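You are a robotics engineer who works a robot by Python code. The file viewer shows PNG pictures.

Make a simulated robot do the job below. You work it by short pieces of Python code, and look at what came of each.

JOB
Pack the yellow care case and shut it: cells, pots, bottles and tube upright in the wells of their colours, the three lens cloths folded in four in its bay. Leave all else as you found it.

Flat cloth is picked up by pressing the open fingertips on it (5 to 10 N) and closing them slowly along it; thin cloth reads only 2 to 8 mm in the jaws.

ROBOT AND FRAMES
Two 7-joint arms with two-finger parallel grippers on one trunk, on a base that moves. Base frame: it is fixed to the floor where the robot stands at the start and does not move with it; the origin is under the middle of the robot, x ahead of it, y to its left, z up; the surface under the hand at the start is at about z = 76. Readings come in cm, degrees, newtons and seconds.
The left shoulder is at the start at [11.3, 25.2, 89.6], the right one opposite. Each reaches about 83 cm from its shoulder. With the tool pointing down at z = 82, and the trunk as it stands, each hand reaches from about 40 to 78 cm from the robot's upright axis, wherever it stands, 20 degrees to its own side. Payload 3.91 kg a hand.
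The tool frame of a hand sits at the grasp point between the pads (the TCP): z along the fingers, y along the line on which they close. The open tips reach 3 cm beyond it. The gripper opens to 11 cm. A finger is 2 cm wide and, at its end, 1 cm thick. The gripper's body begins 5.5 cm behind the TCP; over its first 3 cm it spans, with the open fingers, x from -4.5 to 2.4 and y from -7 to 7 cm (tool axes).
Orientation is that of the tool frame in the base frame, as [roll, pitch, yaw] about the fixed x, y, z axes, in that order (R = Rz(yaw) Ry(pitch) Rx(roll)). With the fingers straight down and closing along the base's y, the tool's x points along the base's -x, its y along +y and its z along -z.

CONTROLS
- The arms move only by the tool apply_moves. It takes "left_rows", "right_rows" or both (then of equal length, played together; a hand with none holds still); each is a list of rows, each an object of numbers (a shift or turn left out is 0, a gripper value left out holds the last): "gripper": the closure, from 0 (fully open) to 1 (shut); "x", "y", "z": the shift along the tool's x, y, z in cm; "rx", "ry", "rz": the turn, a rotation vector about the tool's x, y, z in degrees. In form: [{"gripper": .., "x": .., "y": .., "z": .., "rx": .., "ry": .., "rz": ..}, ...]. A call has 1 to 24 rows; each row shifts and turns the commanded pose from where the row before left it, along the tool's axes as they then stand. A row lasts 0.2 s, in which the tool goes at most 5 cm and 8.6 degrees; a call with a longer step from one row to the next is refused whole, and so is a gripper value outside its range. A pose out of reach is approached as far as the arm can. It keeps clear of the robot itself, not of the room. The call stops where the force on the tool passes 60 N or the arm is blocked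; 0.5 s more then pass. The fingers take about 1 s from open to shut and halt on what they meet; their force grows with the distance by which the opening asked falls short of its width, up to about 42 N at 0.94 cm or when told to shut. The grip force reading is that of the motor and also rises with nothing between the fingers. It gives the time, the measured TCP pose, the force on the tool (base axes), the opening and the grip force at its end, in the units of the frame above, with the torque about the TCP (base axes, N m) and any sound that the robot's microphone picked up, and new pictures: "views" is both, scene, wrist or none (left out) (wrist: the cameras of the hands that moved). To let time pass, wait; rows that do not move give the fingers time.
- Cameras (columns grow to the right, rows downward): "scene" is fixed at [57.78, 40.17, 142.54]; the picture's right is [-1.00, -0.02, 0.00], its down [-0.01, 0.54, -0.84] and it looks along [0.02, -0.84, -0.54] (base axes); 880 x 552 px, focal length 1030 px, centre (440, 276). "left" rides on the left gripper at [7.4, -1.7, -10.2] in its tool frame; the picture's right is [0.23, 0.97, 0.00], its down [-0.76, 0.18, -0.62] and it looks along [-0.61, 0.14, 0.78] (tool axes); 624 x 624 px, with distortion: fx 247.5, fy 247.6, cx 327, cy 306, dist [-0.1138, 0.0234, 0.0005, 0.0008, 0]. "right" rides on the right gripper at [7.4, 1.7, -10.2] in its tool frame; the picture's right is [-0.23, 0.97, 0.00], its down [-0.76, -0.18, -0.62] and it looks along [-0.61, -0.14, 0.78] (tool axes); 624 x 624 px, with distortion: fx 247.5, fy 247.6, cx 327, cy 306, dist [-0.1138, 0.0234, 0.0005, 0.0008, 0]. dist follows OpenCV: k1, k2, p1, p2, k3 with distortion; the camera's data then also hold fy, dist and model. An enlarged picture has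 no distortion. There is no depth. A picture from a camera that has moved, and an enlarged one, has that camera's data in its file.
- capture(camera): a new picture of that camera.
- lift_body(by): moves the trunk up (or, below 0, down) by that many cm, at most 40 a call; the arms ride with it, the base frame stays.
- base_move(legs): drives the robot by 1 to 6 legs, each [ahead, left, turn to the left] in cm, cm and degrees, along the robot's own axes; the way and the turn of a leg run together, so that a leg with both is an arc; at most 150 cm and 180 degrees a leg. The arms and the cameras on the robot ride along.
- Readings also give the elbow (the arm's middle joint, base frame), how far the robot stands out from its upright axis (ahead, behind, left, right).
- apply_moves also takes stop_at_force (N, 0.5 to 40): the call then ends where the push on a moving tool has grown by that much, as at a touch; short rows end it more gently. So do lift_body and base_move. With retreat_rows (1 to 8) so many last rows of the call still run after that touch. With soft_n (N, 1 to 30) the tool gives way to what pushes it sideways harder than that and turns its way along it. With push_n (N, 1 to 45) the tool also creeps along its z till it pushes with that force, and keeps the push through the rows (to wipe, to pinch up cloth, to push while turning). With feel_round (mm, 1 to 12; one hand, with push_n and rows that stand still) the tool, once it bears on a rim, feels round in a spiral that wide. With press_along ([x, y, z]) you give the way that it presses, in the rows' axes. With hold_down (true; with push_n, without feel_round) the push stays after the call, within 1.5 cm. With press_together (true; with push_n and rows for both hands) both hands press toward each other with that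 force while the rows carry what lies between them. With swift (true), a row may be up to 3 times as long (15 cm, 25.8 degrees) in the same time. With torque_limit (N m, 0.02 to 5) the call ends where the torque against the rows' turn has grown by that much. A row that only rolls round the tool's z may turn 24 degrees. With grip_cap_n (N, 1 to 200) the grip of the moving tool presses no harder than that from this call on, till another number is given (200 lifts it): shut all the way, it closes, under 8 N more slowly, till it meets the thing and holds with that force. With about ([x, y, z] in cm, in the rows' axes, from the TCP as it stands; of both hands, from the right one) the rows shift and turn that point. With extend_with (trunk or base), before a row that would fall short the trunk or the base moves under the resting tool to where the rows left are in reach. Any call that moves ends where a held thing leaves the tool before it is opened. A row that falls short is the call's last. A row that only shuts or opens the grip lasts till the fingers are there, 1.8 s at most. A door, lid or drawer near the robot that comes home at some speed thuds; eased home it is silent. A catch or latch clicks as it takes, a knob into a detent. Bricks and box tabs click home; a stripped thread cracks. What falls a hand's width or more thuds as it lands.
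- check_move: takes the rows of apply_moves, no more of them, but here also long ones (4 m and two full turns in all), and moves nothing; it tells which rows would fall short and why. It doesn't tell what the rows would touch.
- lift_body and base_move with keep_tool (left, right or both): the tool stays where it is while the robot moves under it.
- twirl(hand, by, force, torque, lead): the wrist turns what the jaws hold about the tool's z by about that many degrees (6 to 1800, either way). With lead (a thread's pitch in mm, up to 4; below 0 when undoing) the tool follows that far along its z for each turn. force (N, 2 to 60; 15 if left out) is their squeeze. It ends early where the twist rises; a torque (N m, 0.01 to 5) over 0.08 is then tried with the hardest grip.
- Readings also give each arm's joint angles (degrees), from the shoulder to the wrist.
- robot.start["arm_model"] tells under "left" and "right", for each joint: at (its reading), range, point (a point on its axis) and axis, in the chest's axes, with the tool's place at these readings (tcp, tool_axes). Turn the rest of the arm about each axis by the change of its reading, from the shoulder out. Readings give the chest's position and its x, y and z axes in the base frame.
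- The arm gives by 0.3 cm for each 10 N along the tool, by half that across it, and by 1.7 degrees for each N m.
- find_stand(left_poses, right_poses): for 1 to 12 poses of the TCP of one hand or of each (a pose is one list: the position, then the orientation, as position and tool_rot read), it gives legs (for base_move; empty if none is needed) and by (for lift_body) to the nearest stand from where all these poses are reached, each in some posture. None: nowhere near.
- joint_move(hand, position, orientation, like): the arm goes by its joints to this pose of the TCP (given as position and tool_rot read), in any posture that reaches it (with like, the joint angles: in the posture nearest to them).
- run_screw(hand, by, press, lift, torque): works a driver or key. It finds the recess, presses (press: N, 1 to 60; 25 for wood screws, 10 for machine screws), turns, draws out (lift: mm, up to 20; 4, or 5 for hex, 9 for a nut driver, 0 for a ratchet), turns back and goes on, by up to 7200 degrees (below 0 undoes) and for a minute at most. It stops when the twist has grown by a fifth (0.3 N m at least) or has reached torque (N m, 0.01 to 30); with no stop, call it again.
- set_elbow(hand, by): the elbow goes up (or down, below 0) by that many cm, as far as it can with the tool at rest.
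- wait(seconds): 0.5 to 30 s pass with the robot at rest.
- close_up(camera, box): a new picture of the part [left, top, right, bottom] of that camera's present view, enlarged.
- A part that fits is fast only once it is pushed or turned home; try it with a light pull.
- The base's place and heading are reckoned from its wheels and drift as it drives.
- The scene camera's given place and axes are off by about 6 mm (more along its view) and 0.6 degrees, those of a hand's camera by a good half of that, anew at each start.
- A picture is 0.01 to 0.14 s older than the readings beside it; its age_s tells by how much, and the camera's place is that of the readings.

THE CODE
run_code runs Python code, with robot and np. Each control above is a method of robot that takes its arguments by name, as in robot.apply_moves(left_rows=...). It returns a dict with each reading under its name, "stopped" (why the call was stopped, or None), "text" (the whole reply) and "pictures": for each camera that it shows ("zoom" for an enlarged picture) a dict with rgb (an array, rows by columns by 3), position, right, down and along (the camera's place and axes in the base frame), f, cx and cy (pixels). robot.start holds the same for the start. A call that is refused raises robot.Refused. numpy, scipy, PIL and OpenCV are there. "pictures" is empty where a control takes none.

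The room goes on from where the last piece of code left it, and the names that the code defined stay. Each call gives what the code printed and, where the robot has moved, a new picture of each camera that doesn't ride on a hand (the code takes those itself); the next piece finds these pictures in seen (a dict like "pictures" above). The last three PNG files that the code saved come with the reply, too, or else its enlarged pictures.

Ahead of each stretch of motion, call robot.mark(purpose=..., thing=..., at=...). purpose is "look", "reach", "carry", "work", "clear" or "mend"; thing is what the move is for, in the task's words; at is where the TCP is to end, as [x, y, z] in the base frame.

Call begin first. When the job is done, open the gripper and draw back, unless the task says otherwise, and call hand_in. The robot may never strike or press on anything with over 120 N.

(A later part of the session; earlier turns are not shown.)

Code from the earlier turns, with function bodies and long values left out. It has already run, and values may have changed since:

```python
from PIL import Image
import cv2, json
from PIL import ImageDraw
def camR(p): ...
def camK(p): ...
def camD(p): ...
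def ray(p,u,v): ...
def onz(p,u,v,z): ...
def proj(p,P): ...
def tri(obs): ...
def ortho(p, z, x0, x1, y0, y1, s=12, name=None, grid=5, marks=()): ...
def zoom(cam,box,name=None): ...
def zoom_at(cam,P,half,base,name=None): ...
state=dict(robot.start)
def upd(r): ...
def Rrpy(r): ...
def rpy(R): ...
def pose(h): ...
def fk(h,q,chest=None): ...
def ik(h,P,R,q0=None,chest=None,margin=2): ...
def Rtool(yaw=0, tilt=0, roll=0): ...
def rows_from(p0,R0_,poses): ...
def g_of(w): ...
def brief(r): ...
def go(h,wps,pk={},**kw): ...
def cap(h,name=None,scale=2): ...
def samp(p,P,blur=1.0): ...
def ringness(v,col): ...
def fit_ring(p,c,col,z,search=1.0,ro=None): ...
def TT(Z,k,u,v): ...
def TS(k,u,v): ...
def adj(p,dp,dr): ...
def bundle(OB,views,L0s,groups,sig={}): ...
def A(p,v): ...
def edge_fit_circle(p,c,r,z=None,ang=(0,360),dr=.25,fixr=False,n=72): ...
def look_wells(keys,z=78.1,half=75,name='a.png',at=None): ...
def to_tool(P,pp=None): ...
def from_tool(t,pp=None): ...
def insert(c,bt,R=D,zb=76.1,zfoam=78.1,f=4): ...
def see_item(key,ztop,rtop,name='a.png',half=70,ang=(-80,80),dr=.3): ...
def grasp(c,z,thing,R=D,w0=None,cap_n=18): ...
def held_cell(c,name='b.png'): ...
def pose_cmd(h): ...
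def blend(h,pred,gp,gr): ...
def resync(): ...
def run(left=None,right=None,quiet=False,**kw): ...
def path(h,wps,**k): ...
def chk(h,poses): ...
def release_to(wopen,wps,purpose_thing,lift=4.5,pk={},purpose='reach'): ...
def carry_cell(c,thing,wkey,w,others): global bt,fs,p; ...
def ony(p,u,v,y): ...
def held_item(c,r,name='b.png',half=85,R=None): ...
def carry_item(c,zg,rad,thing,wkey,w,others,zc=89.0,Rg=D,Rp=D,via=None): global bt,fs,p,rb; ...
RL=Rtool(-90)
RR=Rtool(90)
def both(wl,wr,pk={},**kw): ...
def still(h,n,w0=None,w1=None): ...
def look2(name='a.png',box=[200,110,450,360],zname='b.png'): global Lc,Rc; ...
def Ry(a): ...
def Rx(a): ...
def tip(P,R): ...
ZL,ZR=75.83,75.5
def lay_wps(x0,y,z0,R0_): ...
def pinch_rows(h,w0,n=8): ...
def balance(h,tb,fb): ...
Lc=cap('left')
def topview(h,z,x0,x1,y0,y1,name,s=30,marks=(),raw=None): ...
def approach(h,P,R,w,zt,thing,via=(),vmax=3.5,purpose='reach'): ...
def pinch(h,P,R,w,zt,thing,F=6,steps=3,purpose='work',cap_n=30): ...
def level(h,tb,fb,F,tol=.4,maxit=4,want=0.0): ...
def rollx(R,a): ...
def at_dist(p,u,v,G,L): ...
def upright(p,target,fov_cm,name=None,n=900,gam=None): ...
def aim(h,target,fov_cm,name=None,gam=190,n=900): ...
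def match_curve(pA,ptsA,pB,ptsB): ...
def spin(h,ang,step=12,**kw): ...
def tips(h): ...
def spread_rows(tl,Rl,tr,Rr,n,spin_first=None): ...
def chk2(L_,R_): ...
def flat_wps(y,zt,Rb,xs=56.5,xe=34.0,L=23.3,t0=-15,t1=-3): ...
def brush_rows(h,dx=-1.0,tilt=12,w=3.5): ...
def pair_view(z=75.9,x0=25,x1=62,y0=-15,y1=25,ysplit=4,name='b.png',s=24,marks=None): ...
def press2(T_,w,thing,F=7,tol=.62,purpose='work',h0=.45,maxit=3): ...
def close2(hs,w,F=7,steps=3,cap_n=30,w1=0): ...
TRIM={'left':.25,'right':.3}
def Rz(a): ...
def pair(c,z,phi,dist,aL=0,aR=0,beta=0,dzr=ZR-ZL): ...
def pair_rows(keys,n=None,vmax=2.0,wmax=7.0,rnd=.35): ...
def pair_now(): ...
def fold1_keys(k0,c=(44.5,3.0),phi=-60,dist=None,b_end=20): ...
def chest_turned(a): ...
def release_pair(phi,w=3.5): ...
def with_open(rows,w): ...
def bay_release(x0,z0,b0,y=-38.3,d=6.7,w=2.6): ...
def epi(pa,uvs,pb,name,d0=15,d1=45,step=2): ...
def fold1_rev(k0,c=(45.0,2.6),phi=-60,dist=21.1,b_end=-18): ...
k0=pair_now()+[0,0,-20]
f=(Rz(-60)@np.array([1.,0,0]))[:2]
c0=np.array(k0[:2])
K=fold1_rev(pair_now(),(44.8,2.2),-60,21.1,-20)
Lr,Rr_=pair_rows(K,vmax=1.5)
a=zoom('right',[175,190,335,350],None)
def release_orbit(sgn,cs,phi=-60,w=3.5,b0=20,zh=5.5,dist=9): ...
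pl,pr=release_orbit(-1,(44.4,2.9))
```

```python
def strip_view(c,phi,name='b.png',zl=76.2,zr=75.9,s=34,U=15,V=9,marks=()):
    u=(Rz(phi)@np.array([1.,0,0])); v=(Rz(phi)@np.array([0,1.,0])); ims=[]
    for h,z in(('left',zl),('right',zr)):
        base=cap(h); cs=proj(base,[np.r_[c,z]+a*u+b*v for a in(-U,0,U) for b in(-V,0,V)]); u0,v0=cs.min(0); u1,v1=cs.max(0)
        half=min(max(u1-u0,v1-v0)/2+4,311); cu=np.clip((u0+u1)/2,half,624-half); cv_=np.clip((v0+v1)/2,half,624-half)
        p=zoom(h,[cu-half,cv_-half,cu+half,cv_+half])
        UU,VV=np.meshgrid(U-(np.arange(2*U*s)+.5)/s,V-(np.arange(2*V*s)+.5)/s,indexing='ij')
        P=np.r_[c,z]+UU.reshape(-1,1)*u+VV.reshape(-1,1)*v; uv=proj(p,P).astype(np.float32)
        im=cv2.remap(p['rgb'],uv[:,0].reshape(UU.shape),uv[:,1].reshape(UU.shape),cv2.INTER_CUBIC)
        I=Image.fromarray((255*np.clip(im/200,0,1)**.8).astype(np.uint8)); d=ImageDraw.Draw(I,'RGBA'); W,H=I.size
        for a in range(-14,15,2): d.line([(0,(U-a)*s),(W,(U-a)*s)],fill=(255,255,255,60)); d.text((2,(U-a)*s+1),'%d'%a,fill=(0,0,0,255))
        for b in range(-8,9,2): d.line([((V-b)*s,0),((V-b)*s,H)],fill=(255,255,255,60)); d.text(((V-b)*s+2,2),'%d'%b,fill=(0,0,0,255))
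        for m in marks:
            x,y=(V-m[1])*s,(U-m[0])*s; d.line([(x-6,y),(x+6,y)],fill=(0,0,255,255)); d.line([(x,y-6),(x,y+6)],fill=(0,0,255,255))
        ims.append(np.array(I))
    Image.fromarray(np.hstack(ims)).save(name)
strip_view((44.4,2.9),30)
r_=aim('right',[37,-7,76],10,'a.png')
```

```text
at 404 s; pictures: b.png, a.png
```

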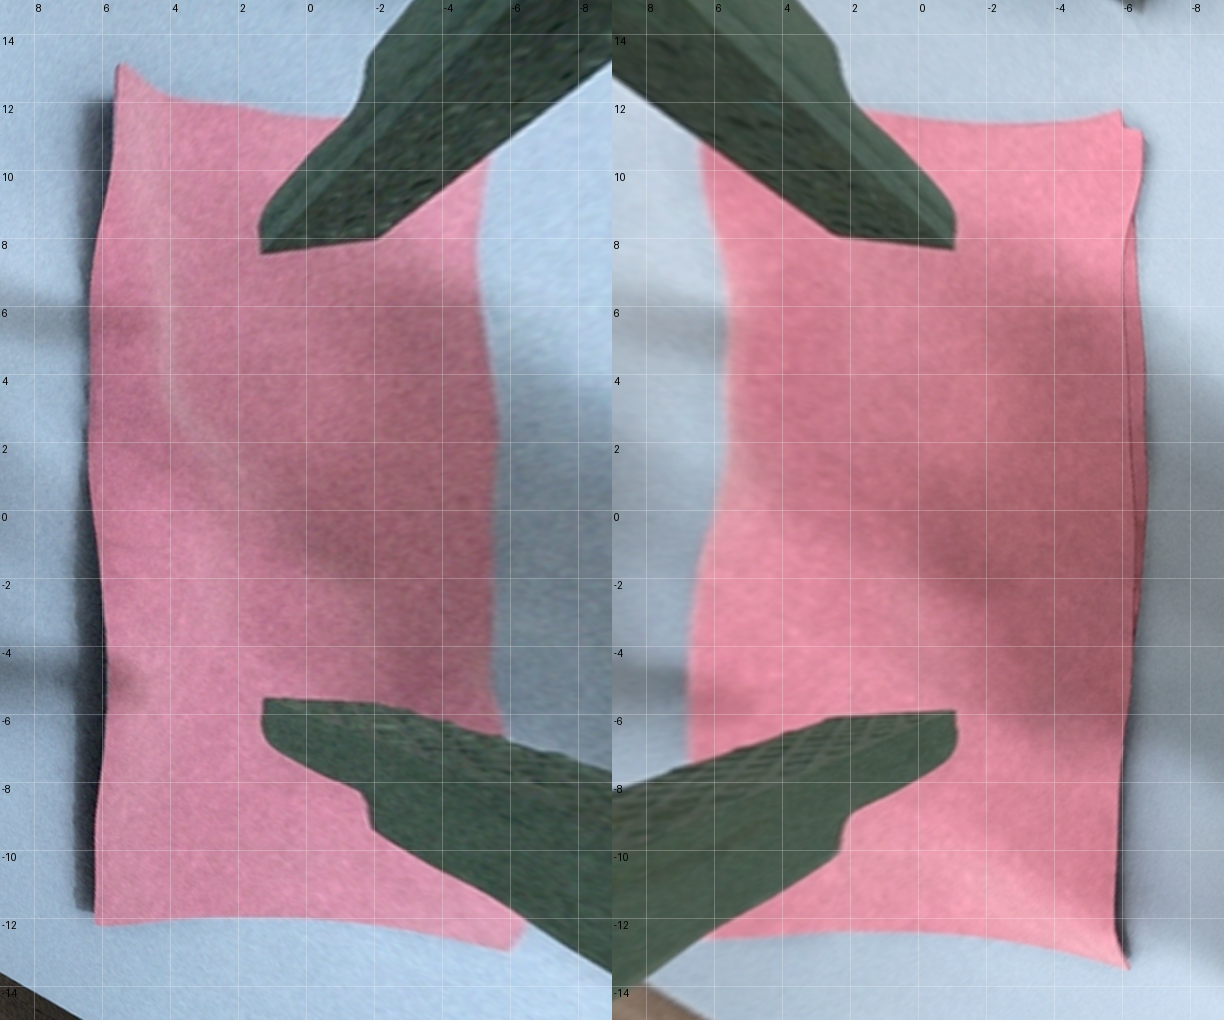

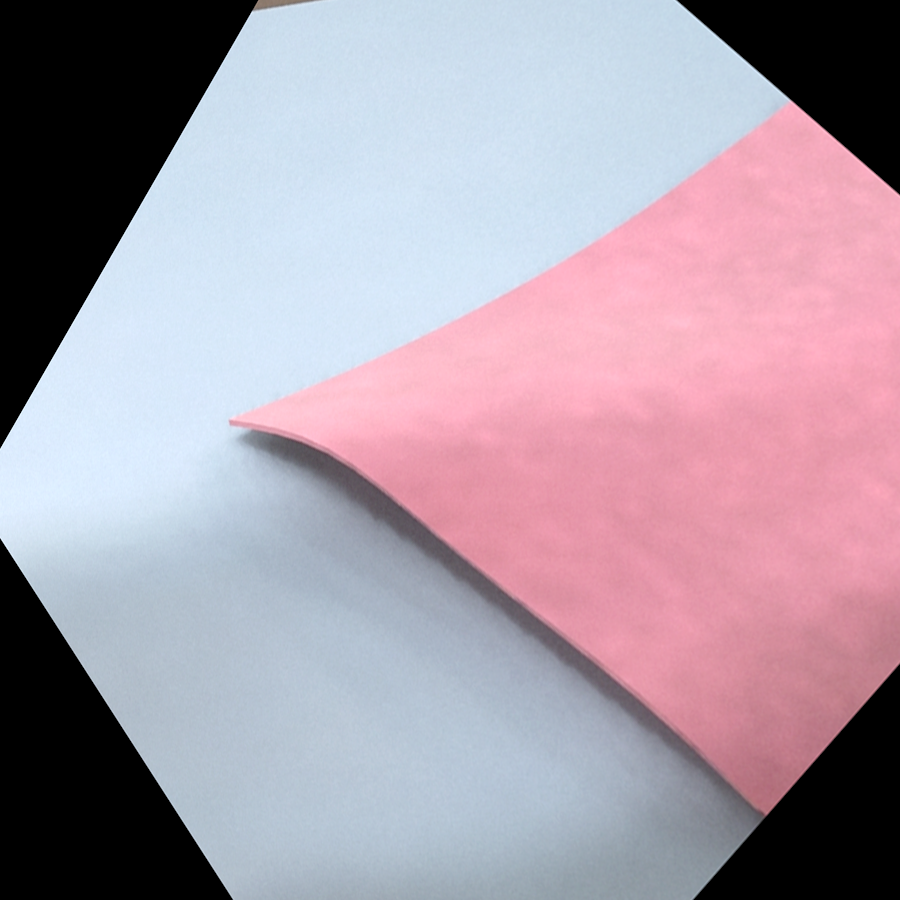

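```python
def press3(T_,w,thing,F=7,tol=.62,purpose='work',h0=.45,maxit=3):
    hs=list(T_); robot.mark(purpose=purpose,thing=thing,at=list(tip(*T_[hs[0]])))
    wps={h:[(tip(np.array(T_[h][0])+[0,0,h0],T_[h][1]),T_[h][1],w)] for h in hs}
    n=max(len(path(h,wps[h],vmax=2.5)) for h in hs)
    run(**{h:path(h,wps[h],vmax=2.5,n=n) for h in hs},quiet=True)
    base={h:(np.array(state[h+'_ft_torque']),np.array(state[h+'_contact_force'])) for h in hs}
    run(**{h:still(h,3) for h in hs},push_n=F,quiet=True)
    last={h:0 for h in hs}
    for it in range(maxit+1):
        rows={}; ok=True
        for h in hs:
            print(h,state[h+'_tool_rot'],end=' '); N,diff,d=balance(h,*base[h]); e=diff/max(N,1); p0,R=pose_cmd(h)
            a=-np.clip(diff,-N,N)*d*1.8
            if abs(e)>.85:
                if last[h]*a>0: a=np.sign(a)*max(abs(a),abs(last[h]))*1.3
                elif last[h]*a<0: a=-last[h]*.5
            last[h]=a; TRIM[h]=a
            if abs(e)>tol: ok=False
            Rn=rollx(R,a); rows[h]=[(tip(p0+3*R[:,2],Rn),Rn,None)]*3
        if ok or it==maxit: break
        print('  roll',{h:round(TRIM[h],2) for h in hs}); run(**rows,push_n=F,quiet=True)
    return ok,base
def fold2_targets(c,phi,uL,vL,uR,vR,rl=.6,rr=-.6):
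    T=Rz(phi); Rl=rollx(T@Rx(-15)@RL,rl); Rr=rollx(T@Rx(15)@RR,rr)
    return {'left':(np.r_[c,ZL+.35]+T@[uL,vL,0],Rl),'right':(np.r_[c,ZR+.35]+T@[uR,vR,0],Rr)}
T2=fold2_targets((44.4,2.9),30,-.3,2.9,-.55,-3.6); print({h:v[0] for h,v in T2.items()})
ok,base=press3(T2,9.0,'pink lens cloth, second fold',F=9)
print(ok,tips('left'),tips('right'))
if ok: close2(['left','right'],9.0,F=9,steps=4,cap_n=30,w1=3.0)
look2('a.png',[180,120,480,420],'b.png')
```

```text
{'left': array([42.69019238,  5.26147367, 76.18      ]), 'right': array([45.72368603, -0.49269145, 75.85      ])}
left [-179.5, 15.2, 119.8] N 9.0 N(+y finger) 3.7 N(-y finger) 5.3 tau [ 0.06  0.15 -0.01]
right [179.3, 14.9, -60.0] N 11.1 N(+y finger) 7.6 N(-y finger) 3.6 tau [-0.22  0.15  0.03]
True [42.74288431  5.0878116  76.09359012] [45.59251106 -0.26542554 75.70220165]
t=418.3 stopped=None
l p=[42.37, 5.69, 79.0] rot=[-179.6, 15.4, 119.8] F=[-0.1, -0.3, 9.0] w=2.86 gf=0.7 q=[102, 32, -81, 122, 67, -83, 27]
r p=[46.0, -0.81, 78.61] rot=[179.4, 15.0, -60.1] F=[0.6, -0.6, 9.5] w=2.82 gf=0.9 q=[117, 21, -95, 99, 94, -73, -43]
left joints allow a turn about the tool's z of: [210.0, -160.0]
right joints allow a turn about the tool's z of: [250.0, -120.0]
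at 418 s; pictures: scene, a.png, b.png
```

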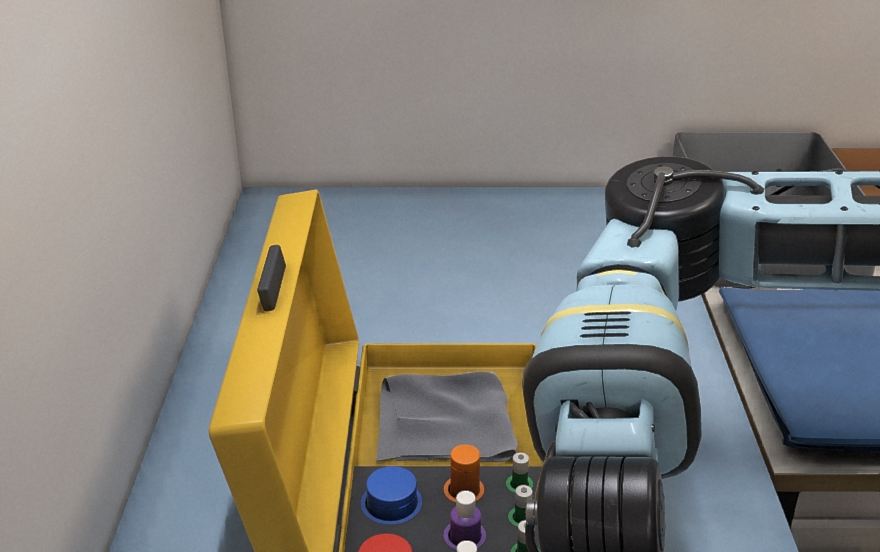

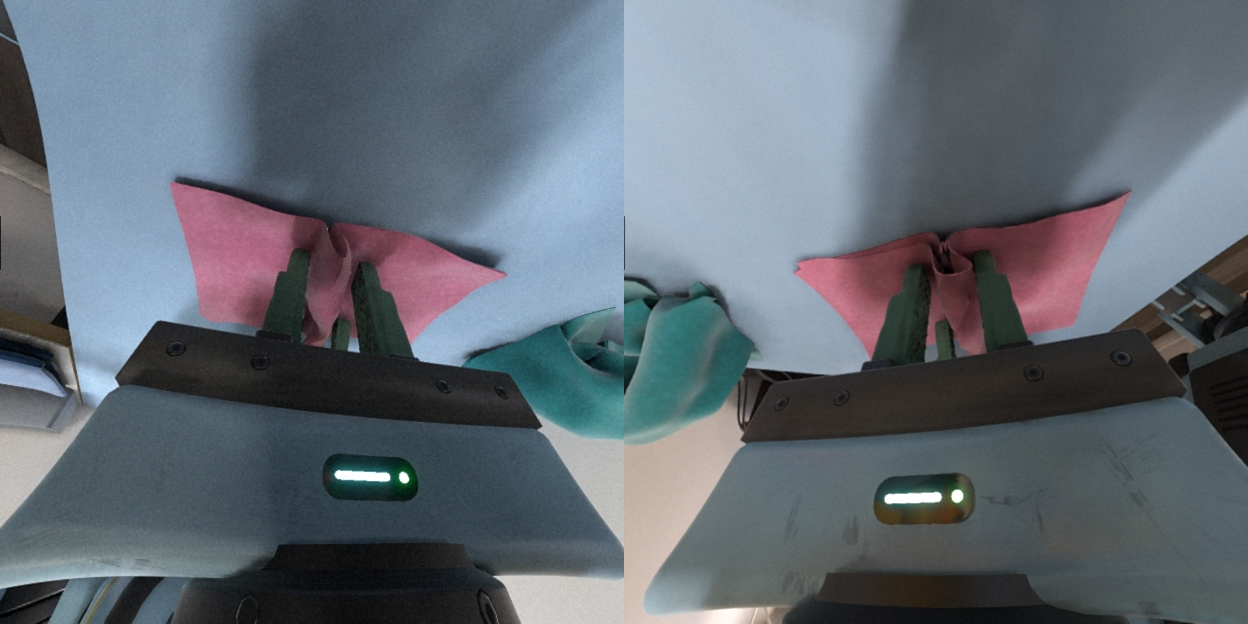

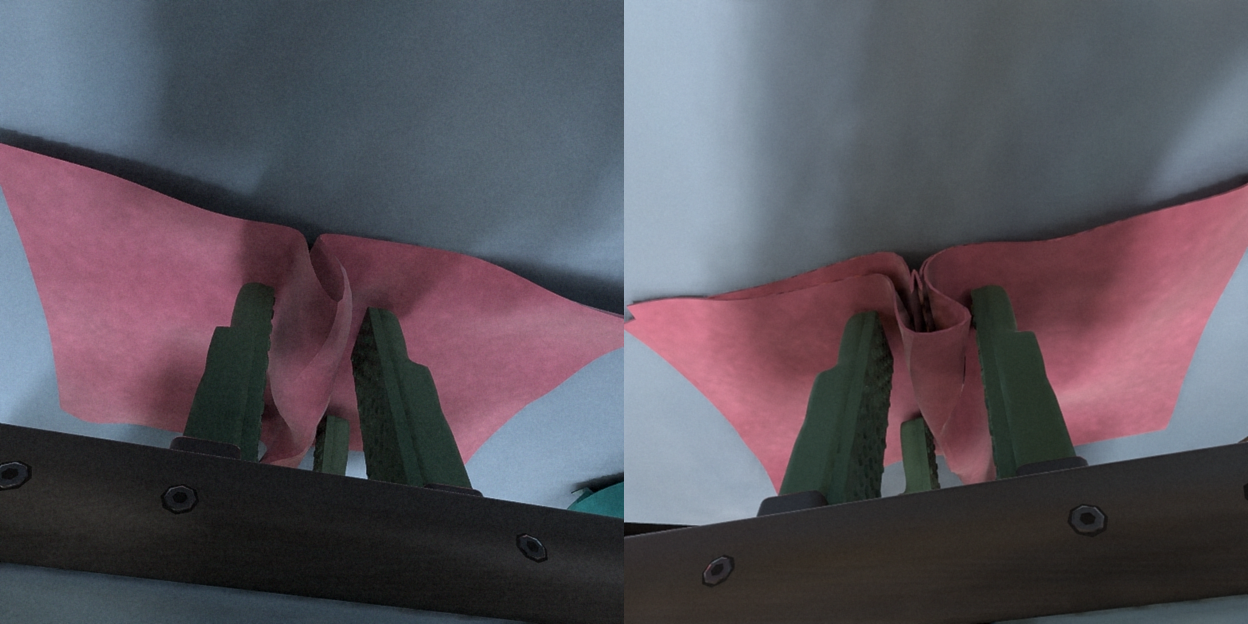

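```python
a=zoom('right',[280,210,380,310],'c.png')
close2(['left','right'],3.0,F=9,steps=2,cap_n=30)
k0=pair_now(); print(k0)
Lr,Rr_=pair_rows([k0+[15,15,0],[k0[0],k0[1],k0[2]+5,k0[3],k0[4]+.2,15,15,0]],vmax=1.3)
robot.mark(purpose='work',thing='pink lens cloth, second fold',at=list(Lr[-1][0]))
run(left=Lr,right=Rr_)
look2('a.png',[170,110,490,430],'b.png')
```

```text
t=420.7 stopped=None
l p=[42.36, 5.63, 78.99] rot=[-179.5, 15.4, 119.6] F=[-2.1, -2.7, 10.9] w=0.29 gf=26.3 q=[101, 32, -81, 122, 67, -83, 26]
r p=[46.0, -0.82, 78.61] rot=[179.0, 15.1, -60.0] F=[-0.8, -0.7, 9.5] w=0.94 gf=23.6 q=[116, 21, -95, 99, 94, -73, -44]
left joints allow a turn about the tool's z of: [210.0, -160.0]
right joints allow a turn about the tool's z of: [250.0, -120.0]
[np.float64(44.148170620031735), np.float64(2.3796517968930146), np.float64(76.09604268380794), 29.14447703808423, 5.838813569947443]
t=422.5 stopped=None
l p=[42.37, 5.8, 83.56] rot=[-179.8, 14.9, 119.5] F=[0.4, -2.9, 0.2] w=0.29 gf=26.0 q=[106, 32, -77, 124, 73, -88, 28]
r p=[45.95, -0.9, 83.25] rot=[-180.0, 14.9, -61.1] F=[-0.2, 1.2, -0.5] w=0.85 gf=22.7 q=[120, 22, -92, 102, 96, -76, -40]
left joints allow a turn about the tool's z of: [200.0, -150.0]
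right joints allow a turn about the tool's z of: [250.0, -130.0]
at 423 s; pictures: scene, c.png, a.png, b.png
```

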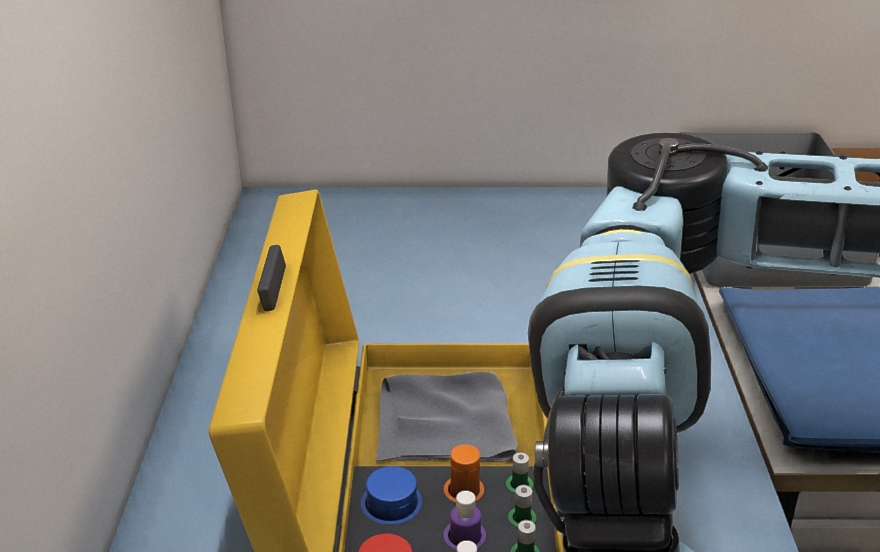

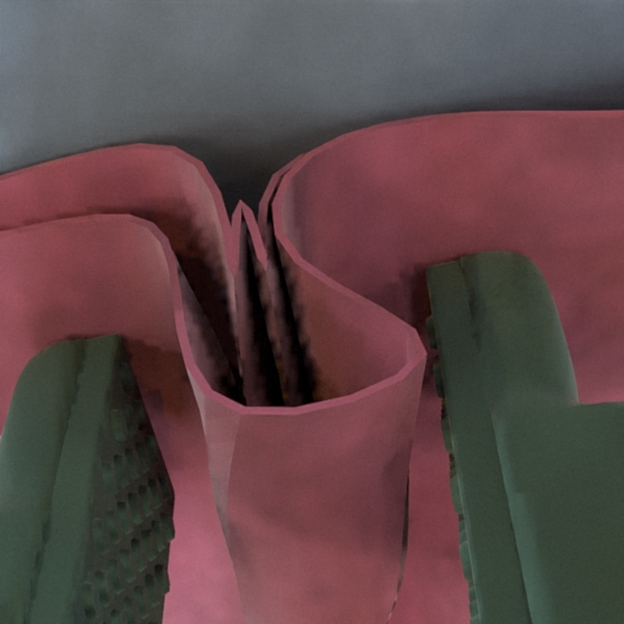

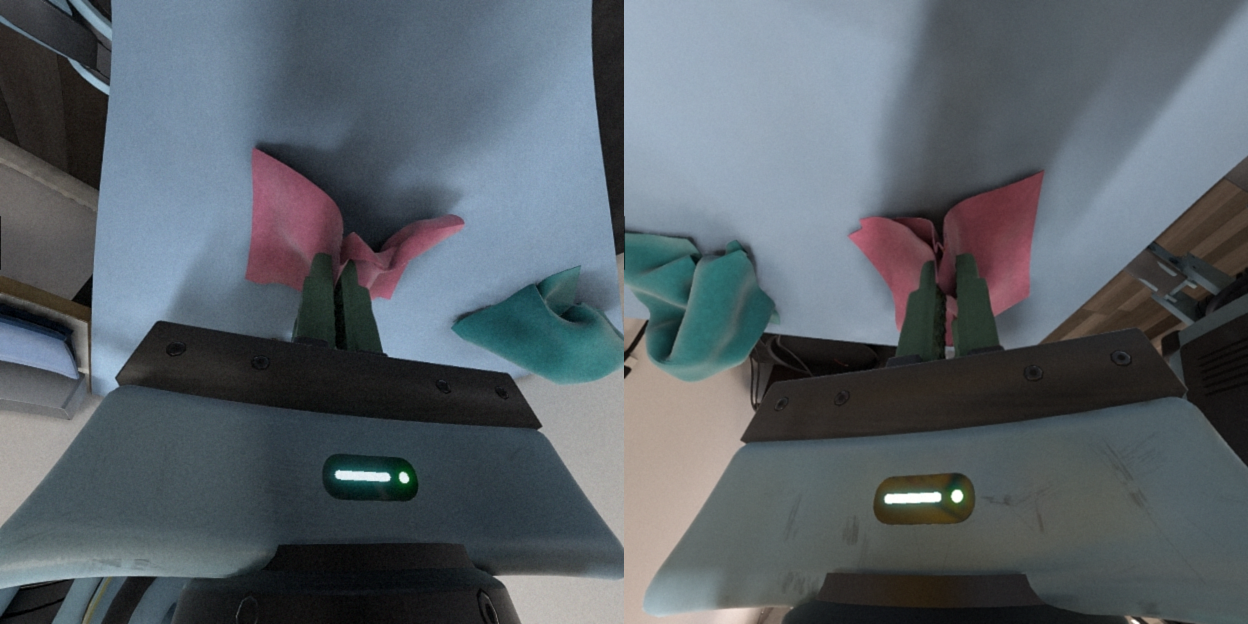

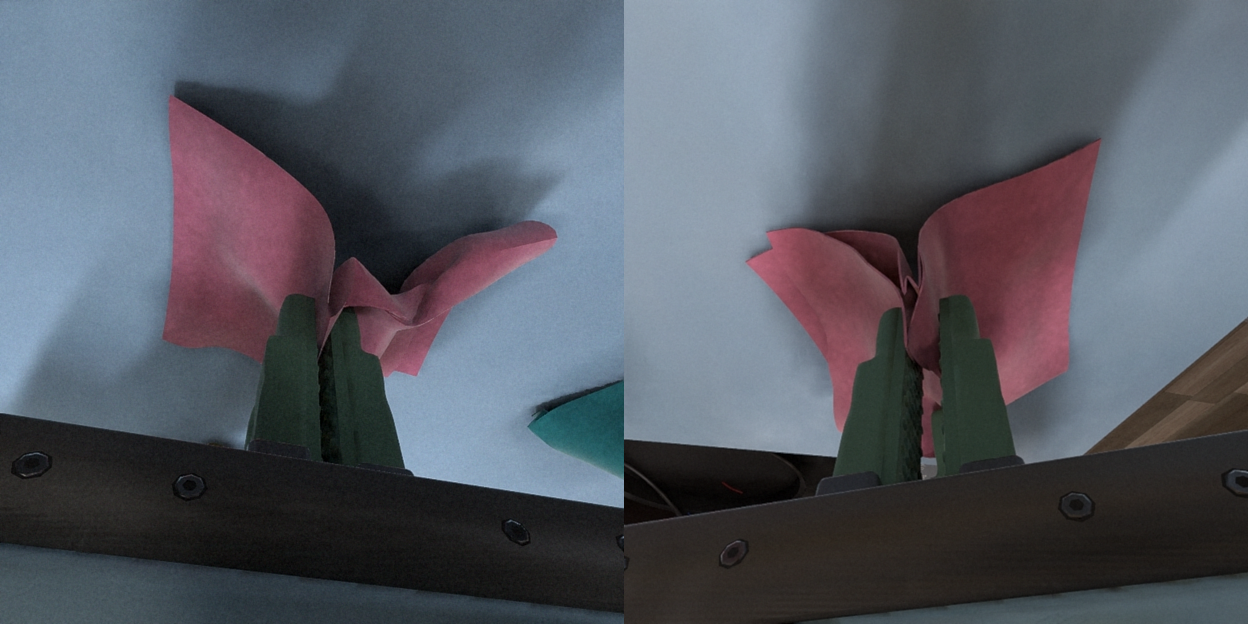

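```python
k0=pair_now(); print(k0)
Lr,Rr_=pair_rows([k0+[15,15,0],[k0[0]+.5,k0[1],87,k0[3],5.8,15,15,0],[47,1.0,94.5,24.5,5.8,15,15,-5]],vmax=1.7)
robot.mark(purpose='carry',thing='pink lens cloth, folded in four, to the bay',at=list(Lr[-1][0]))
run(left=Lr,right=Rr_)
look2('a.png',[220,110,440,330],'b.png')
```

```text
[np.float64(44.15200241711213), np.float64(2.4040953042931292), np.float64(80.94380276860798), 28.717910427502794, 6.043239118220328]
t=425.0 stopped=None
l p=[45.31, 4.22, 97.08] rot=[175.3, 14.9, 113.6] F=[0.1, -2.2, 0.3] w=0.29 gf=25.4 q=[121, 25, -68, 115, 87, -98, 22]
r p=[48.36, -2.58, 96.72] rot=[-175.1, 14.9, -64.2] F=[0.5, 0.2, -0.4] w=0.85 gf=23.2 q=[132, 25, -84, 100, 106, -84, -39]
left joints allow a turn about the tool's z of: [190.0, -150.0]
right joints allow a turn about the tool's z of: [230.0, -130.0]
at 426 s; pictures: scene, a.png, b.png
```

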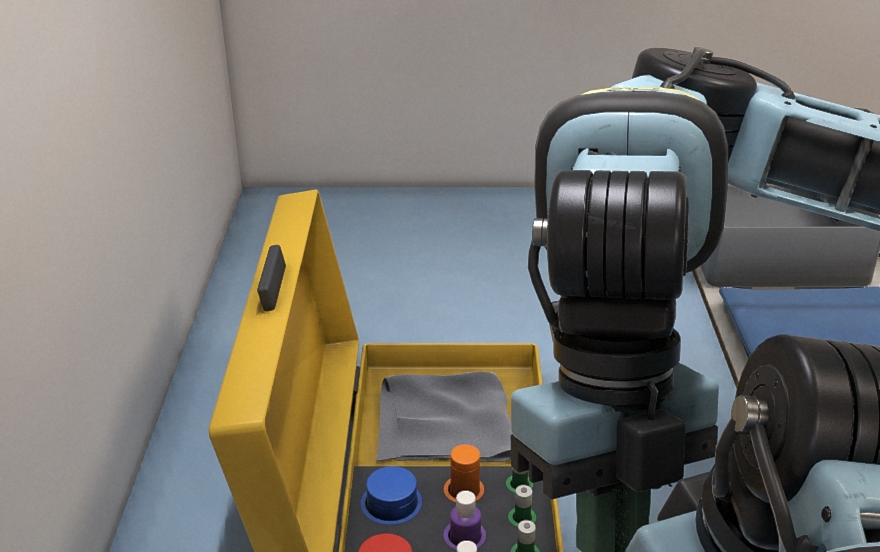

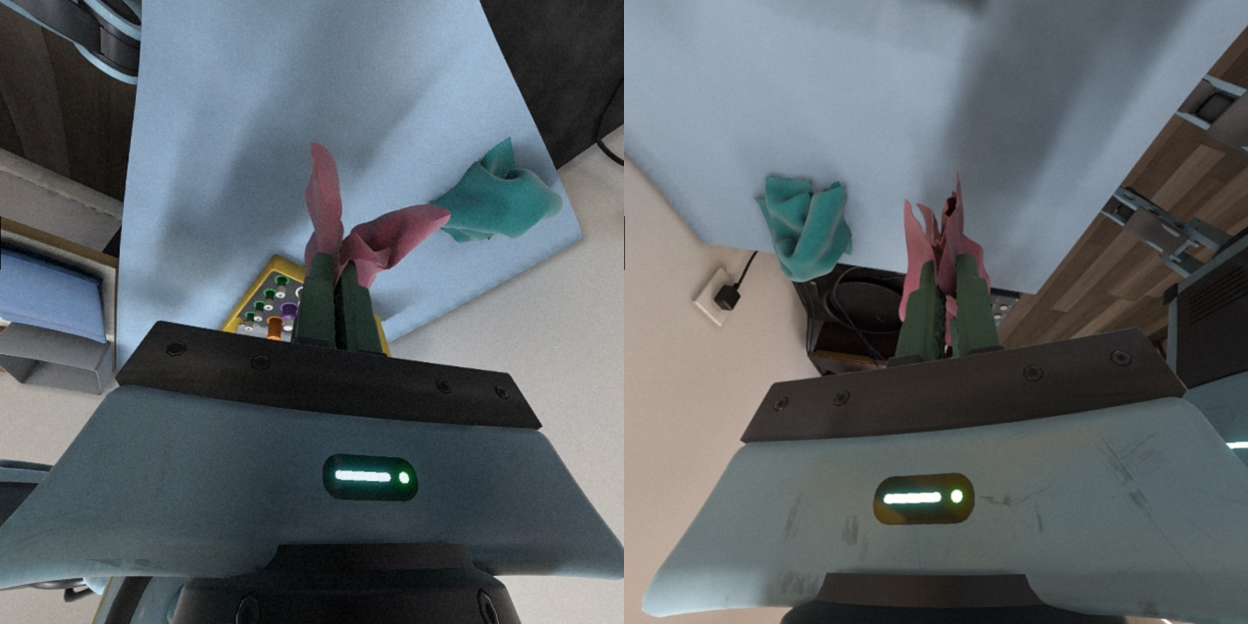

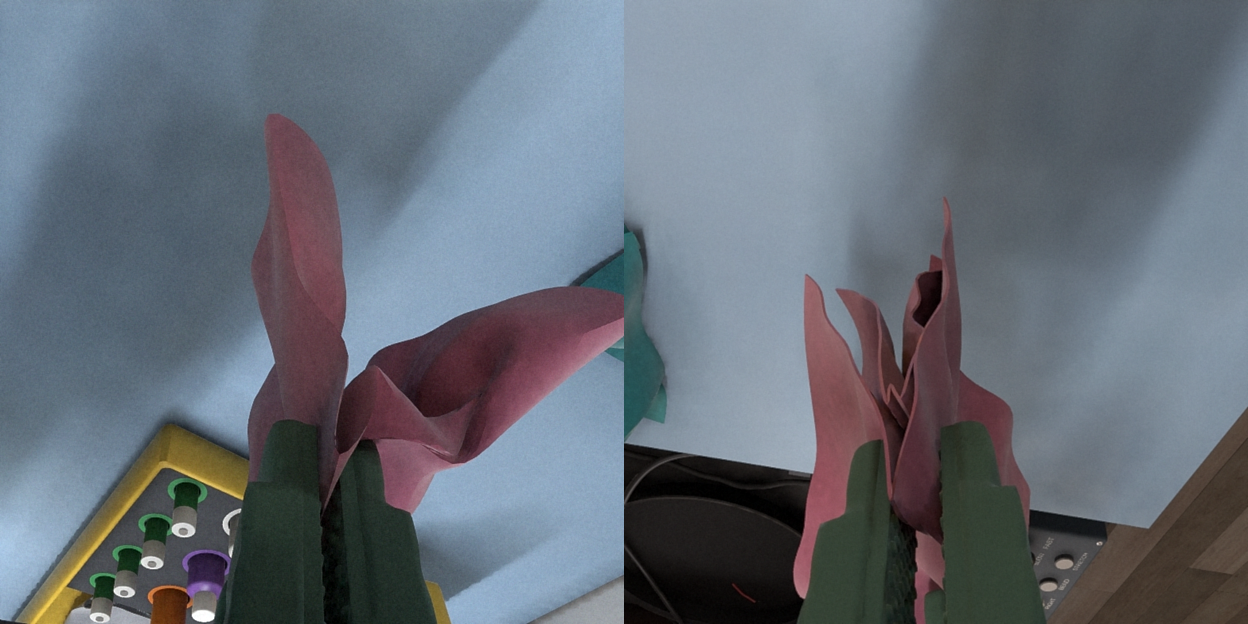

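```python
r=upd(robot.base_move(legs=[[0,0,-24]])); resync(); print(r['stopped'],state['robot x, y, heading'],pair_now())
look2('a.png',None); ortho(Lc,79,44,72,-50,-10,20,'b.png')
```

```text
None [0.1, -0.01, -24.3] [np.float64(43.18464540480704), np.float64(-18.740174014884467), np.float64(94.20056699884343), -0.9564709356624461, 5.922860035925327]
at 428 s; pictures: scene, a.png, b.png
```

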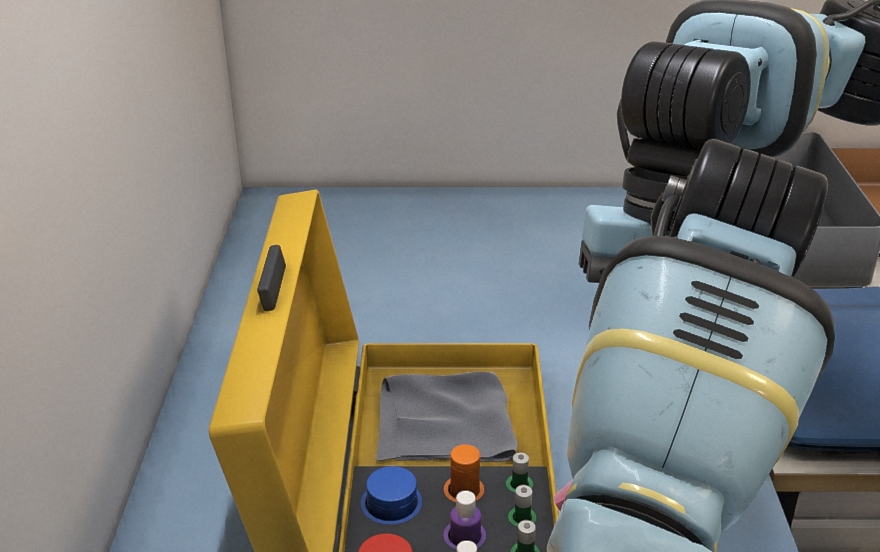

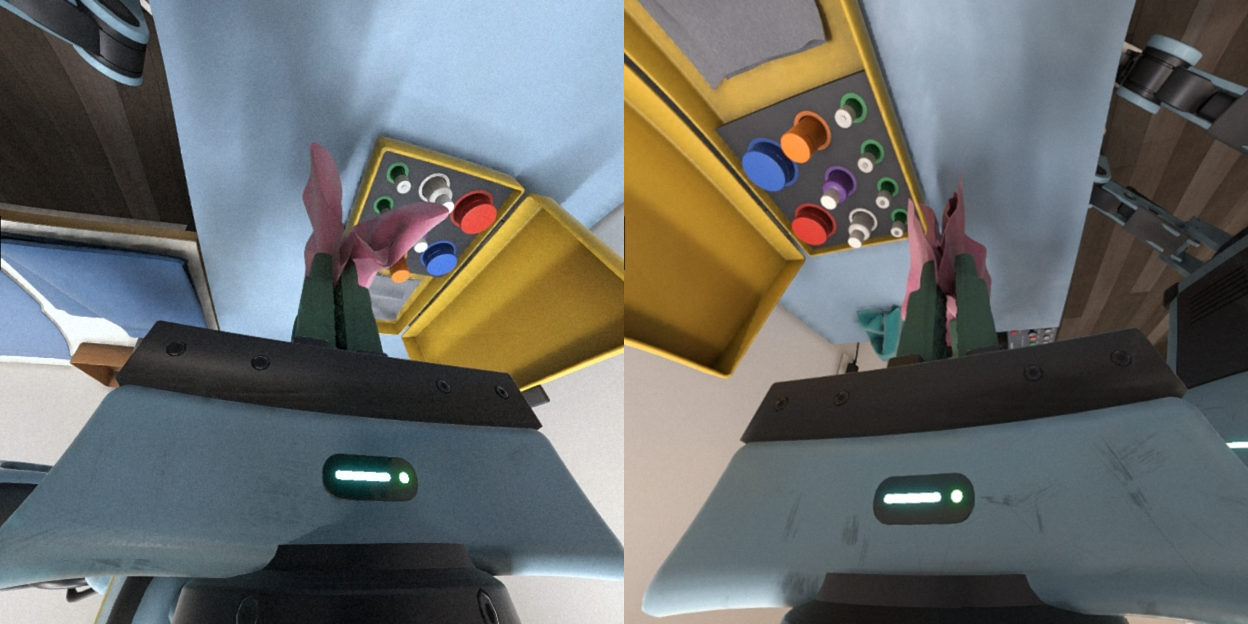

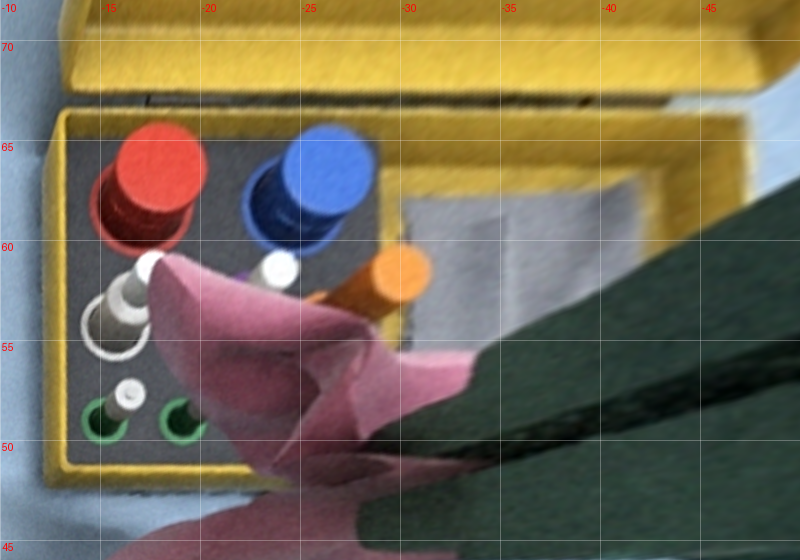

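```python
d=5.85; k0=pair_now()+[15,15,-5]
Lr,Rr_=pair_rows([k0,[52,-35.5,94.5,0,d,15,15,-16],[62.3,-38.7,88.8,0,d,15,15,-38]],vmax=2.6)
print(chk2(Lr,Rr_))
robot.mark(purpose='carry',thing='pink lens cloth, folded in four, to the bay',at=list(Lr[-1][0]))
run(left=Lr,right=Rr_)
Sz=zoom('scene',[290,280,540,450],'a.png'); Sa=A(Sz,'S')
Lz,Rz_=look2('c.png',[220,100,460,340],'b.png')
```

```text
every row is in reach
t=431.5 stopped=None
l p=[60.49, -35.01, 91.06] rot=[141.1, 11.7, 80.4] F=[-1.8, -0.9, 0.4] w=0.29 gf=25.5 q=[123, -5, -89, 58, 52, -75, -3]
r p=[60.5, -42.38, 90.66] rot=[-140.9, 11.9, -80.5] F=[1.1, -0.7, 0.1] w=0.78 gf=23.1 q=[118, 30, -80, 68, 91, -56, -84]
left joints allow a turn about the tool's z of: [170.0, -200.0]
right joints allow a turn about the tool's z of: [250.0, -80.0]
at 432 s; pictures: scene, a.png, c.png, b.png
```

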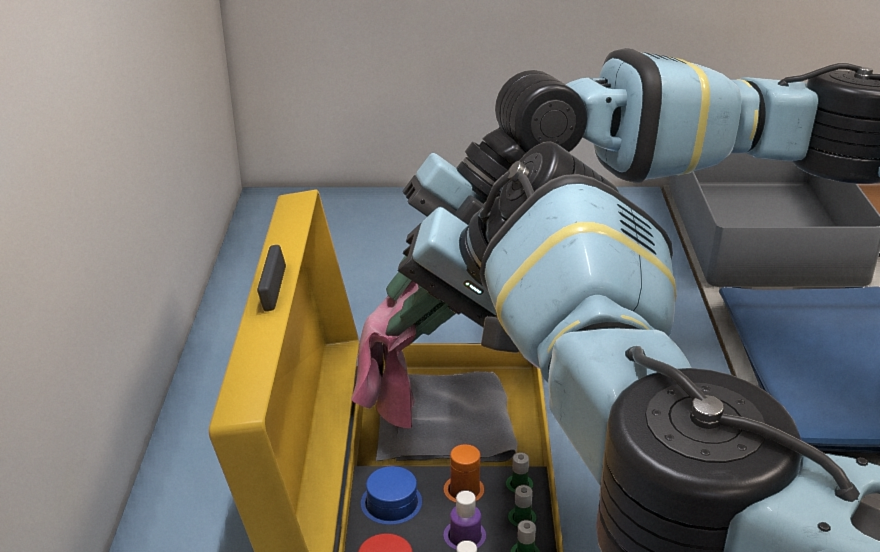

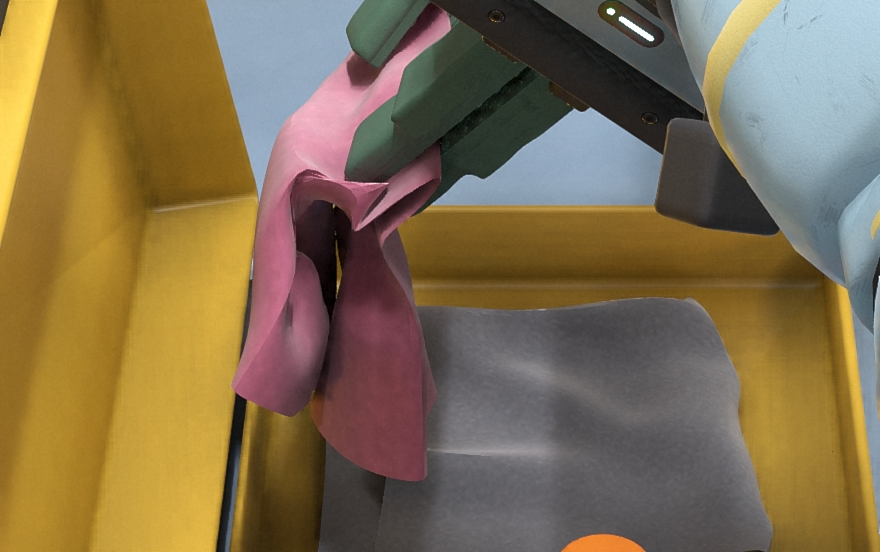

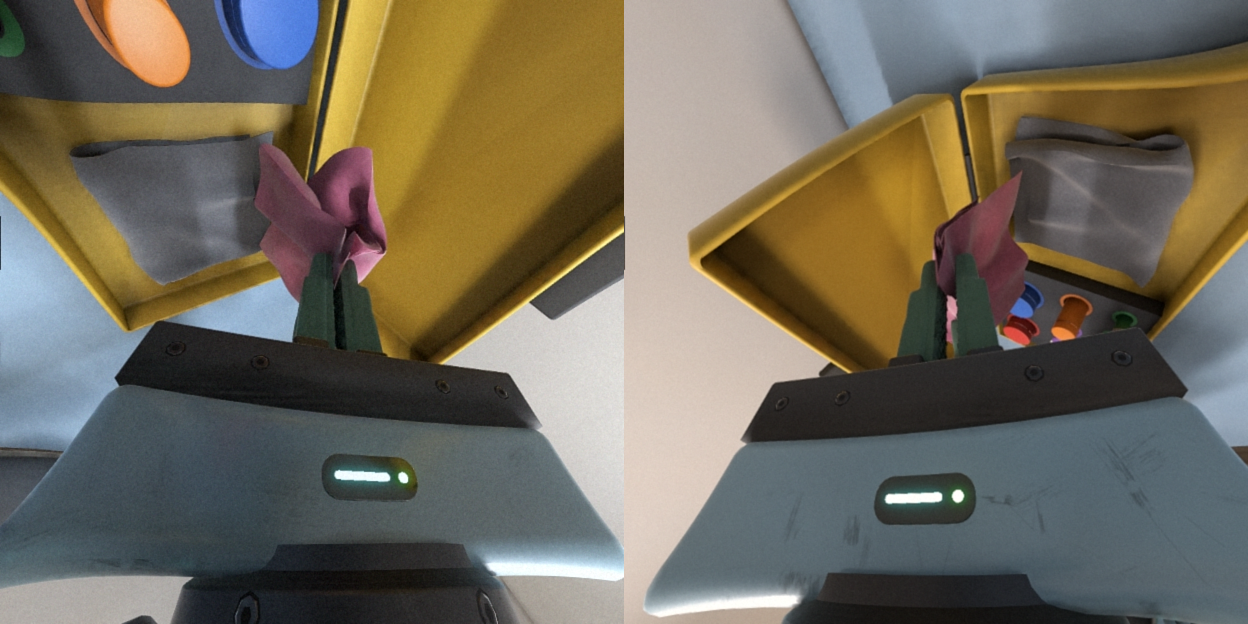

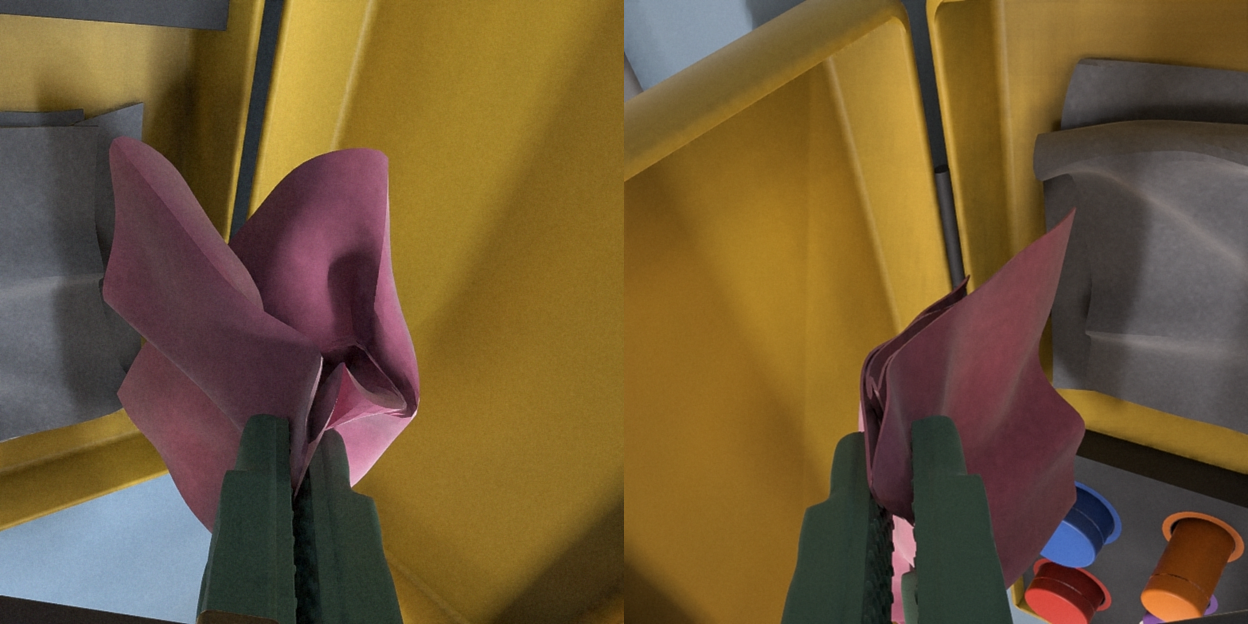

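```python
for nm,(u,v),(a,b) in (('bottom tube',(422,480),(120,137)),('top tube',(235,385),(385,152)),('top tube2',(292,415),(330,152))):
    X,e=tri([(Sa,u,v),(Lz,a,b)]); print(nm,np.round(X,1),e)
print(tri([(Lz,118,395),(Rz_,451,208)]))
```

```text
bottom tube [ 61.6 -31.8  80.9] [0.01, 0.01]
top tube [ 66.5 -30.5  85.3] [0.1, 0.1]
top tube2 [ 65.1 -30.5  84.5] [0.19, 0.19]
(array([ 62.51778413, -42.66590082,  78.28864643]), [0.22, 0.22])
at 432 s; pictures: none, as the robot has not moved
```

```python
KB=[[63.4,-39.3,87.8,0,d,15,15,-48],[63.0,-39.3,85.3,0,d,15,15,-50],[59.8,-39.3,82.6,0,d,15,15,-46],[55.2,-39.2,79.0,0,d,15,15,-38]]
Lr,Rr_=pair_rows([pair_now()+[15,15,-38]]+KB,vmax=1.3,wmax=5)
print(chk2(Lr,Rr_))
robot.mark(purpose='carry',thing='pink lens cloth, folded in four, into the bay',at=list(Lr[-1][0]))
run(left=Lr,right=Rr_)
Sz=zoom('scene',[330,320,580,490],'a.png'); Sa=A(Sz,'S')
Lz,Rz_=look2('c.png',[180,110,480,410],'b.png')
```

```text
every row is in reach
t=435.6 stopped=None
l p=[53.35, -35.59, 81.26] rot=[141.1, 11.8, 80.9] F=[-1.1, -1.2, 0.6] w=0.29 gf=25.4 q=[115, -7, -96, 67, 44, -76, 13]
r p=[53.44, -42.95, 80.91] rot=[-141.2, 11.9, -80.9] F=[1.2, -0.5, 0.3] w=0.78 gf=22.6 q=[108, 42, -83, 86, 83, -46, -77]
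left joints allow a turn about the tool's z of: [160.0, -190.0]
right joints allow a turn about the tool's z of: [250.0, -90.0]
at 436 s; pictures: scene, a.png, c.png, b.png
```

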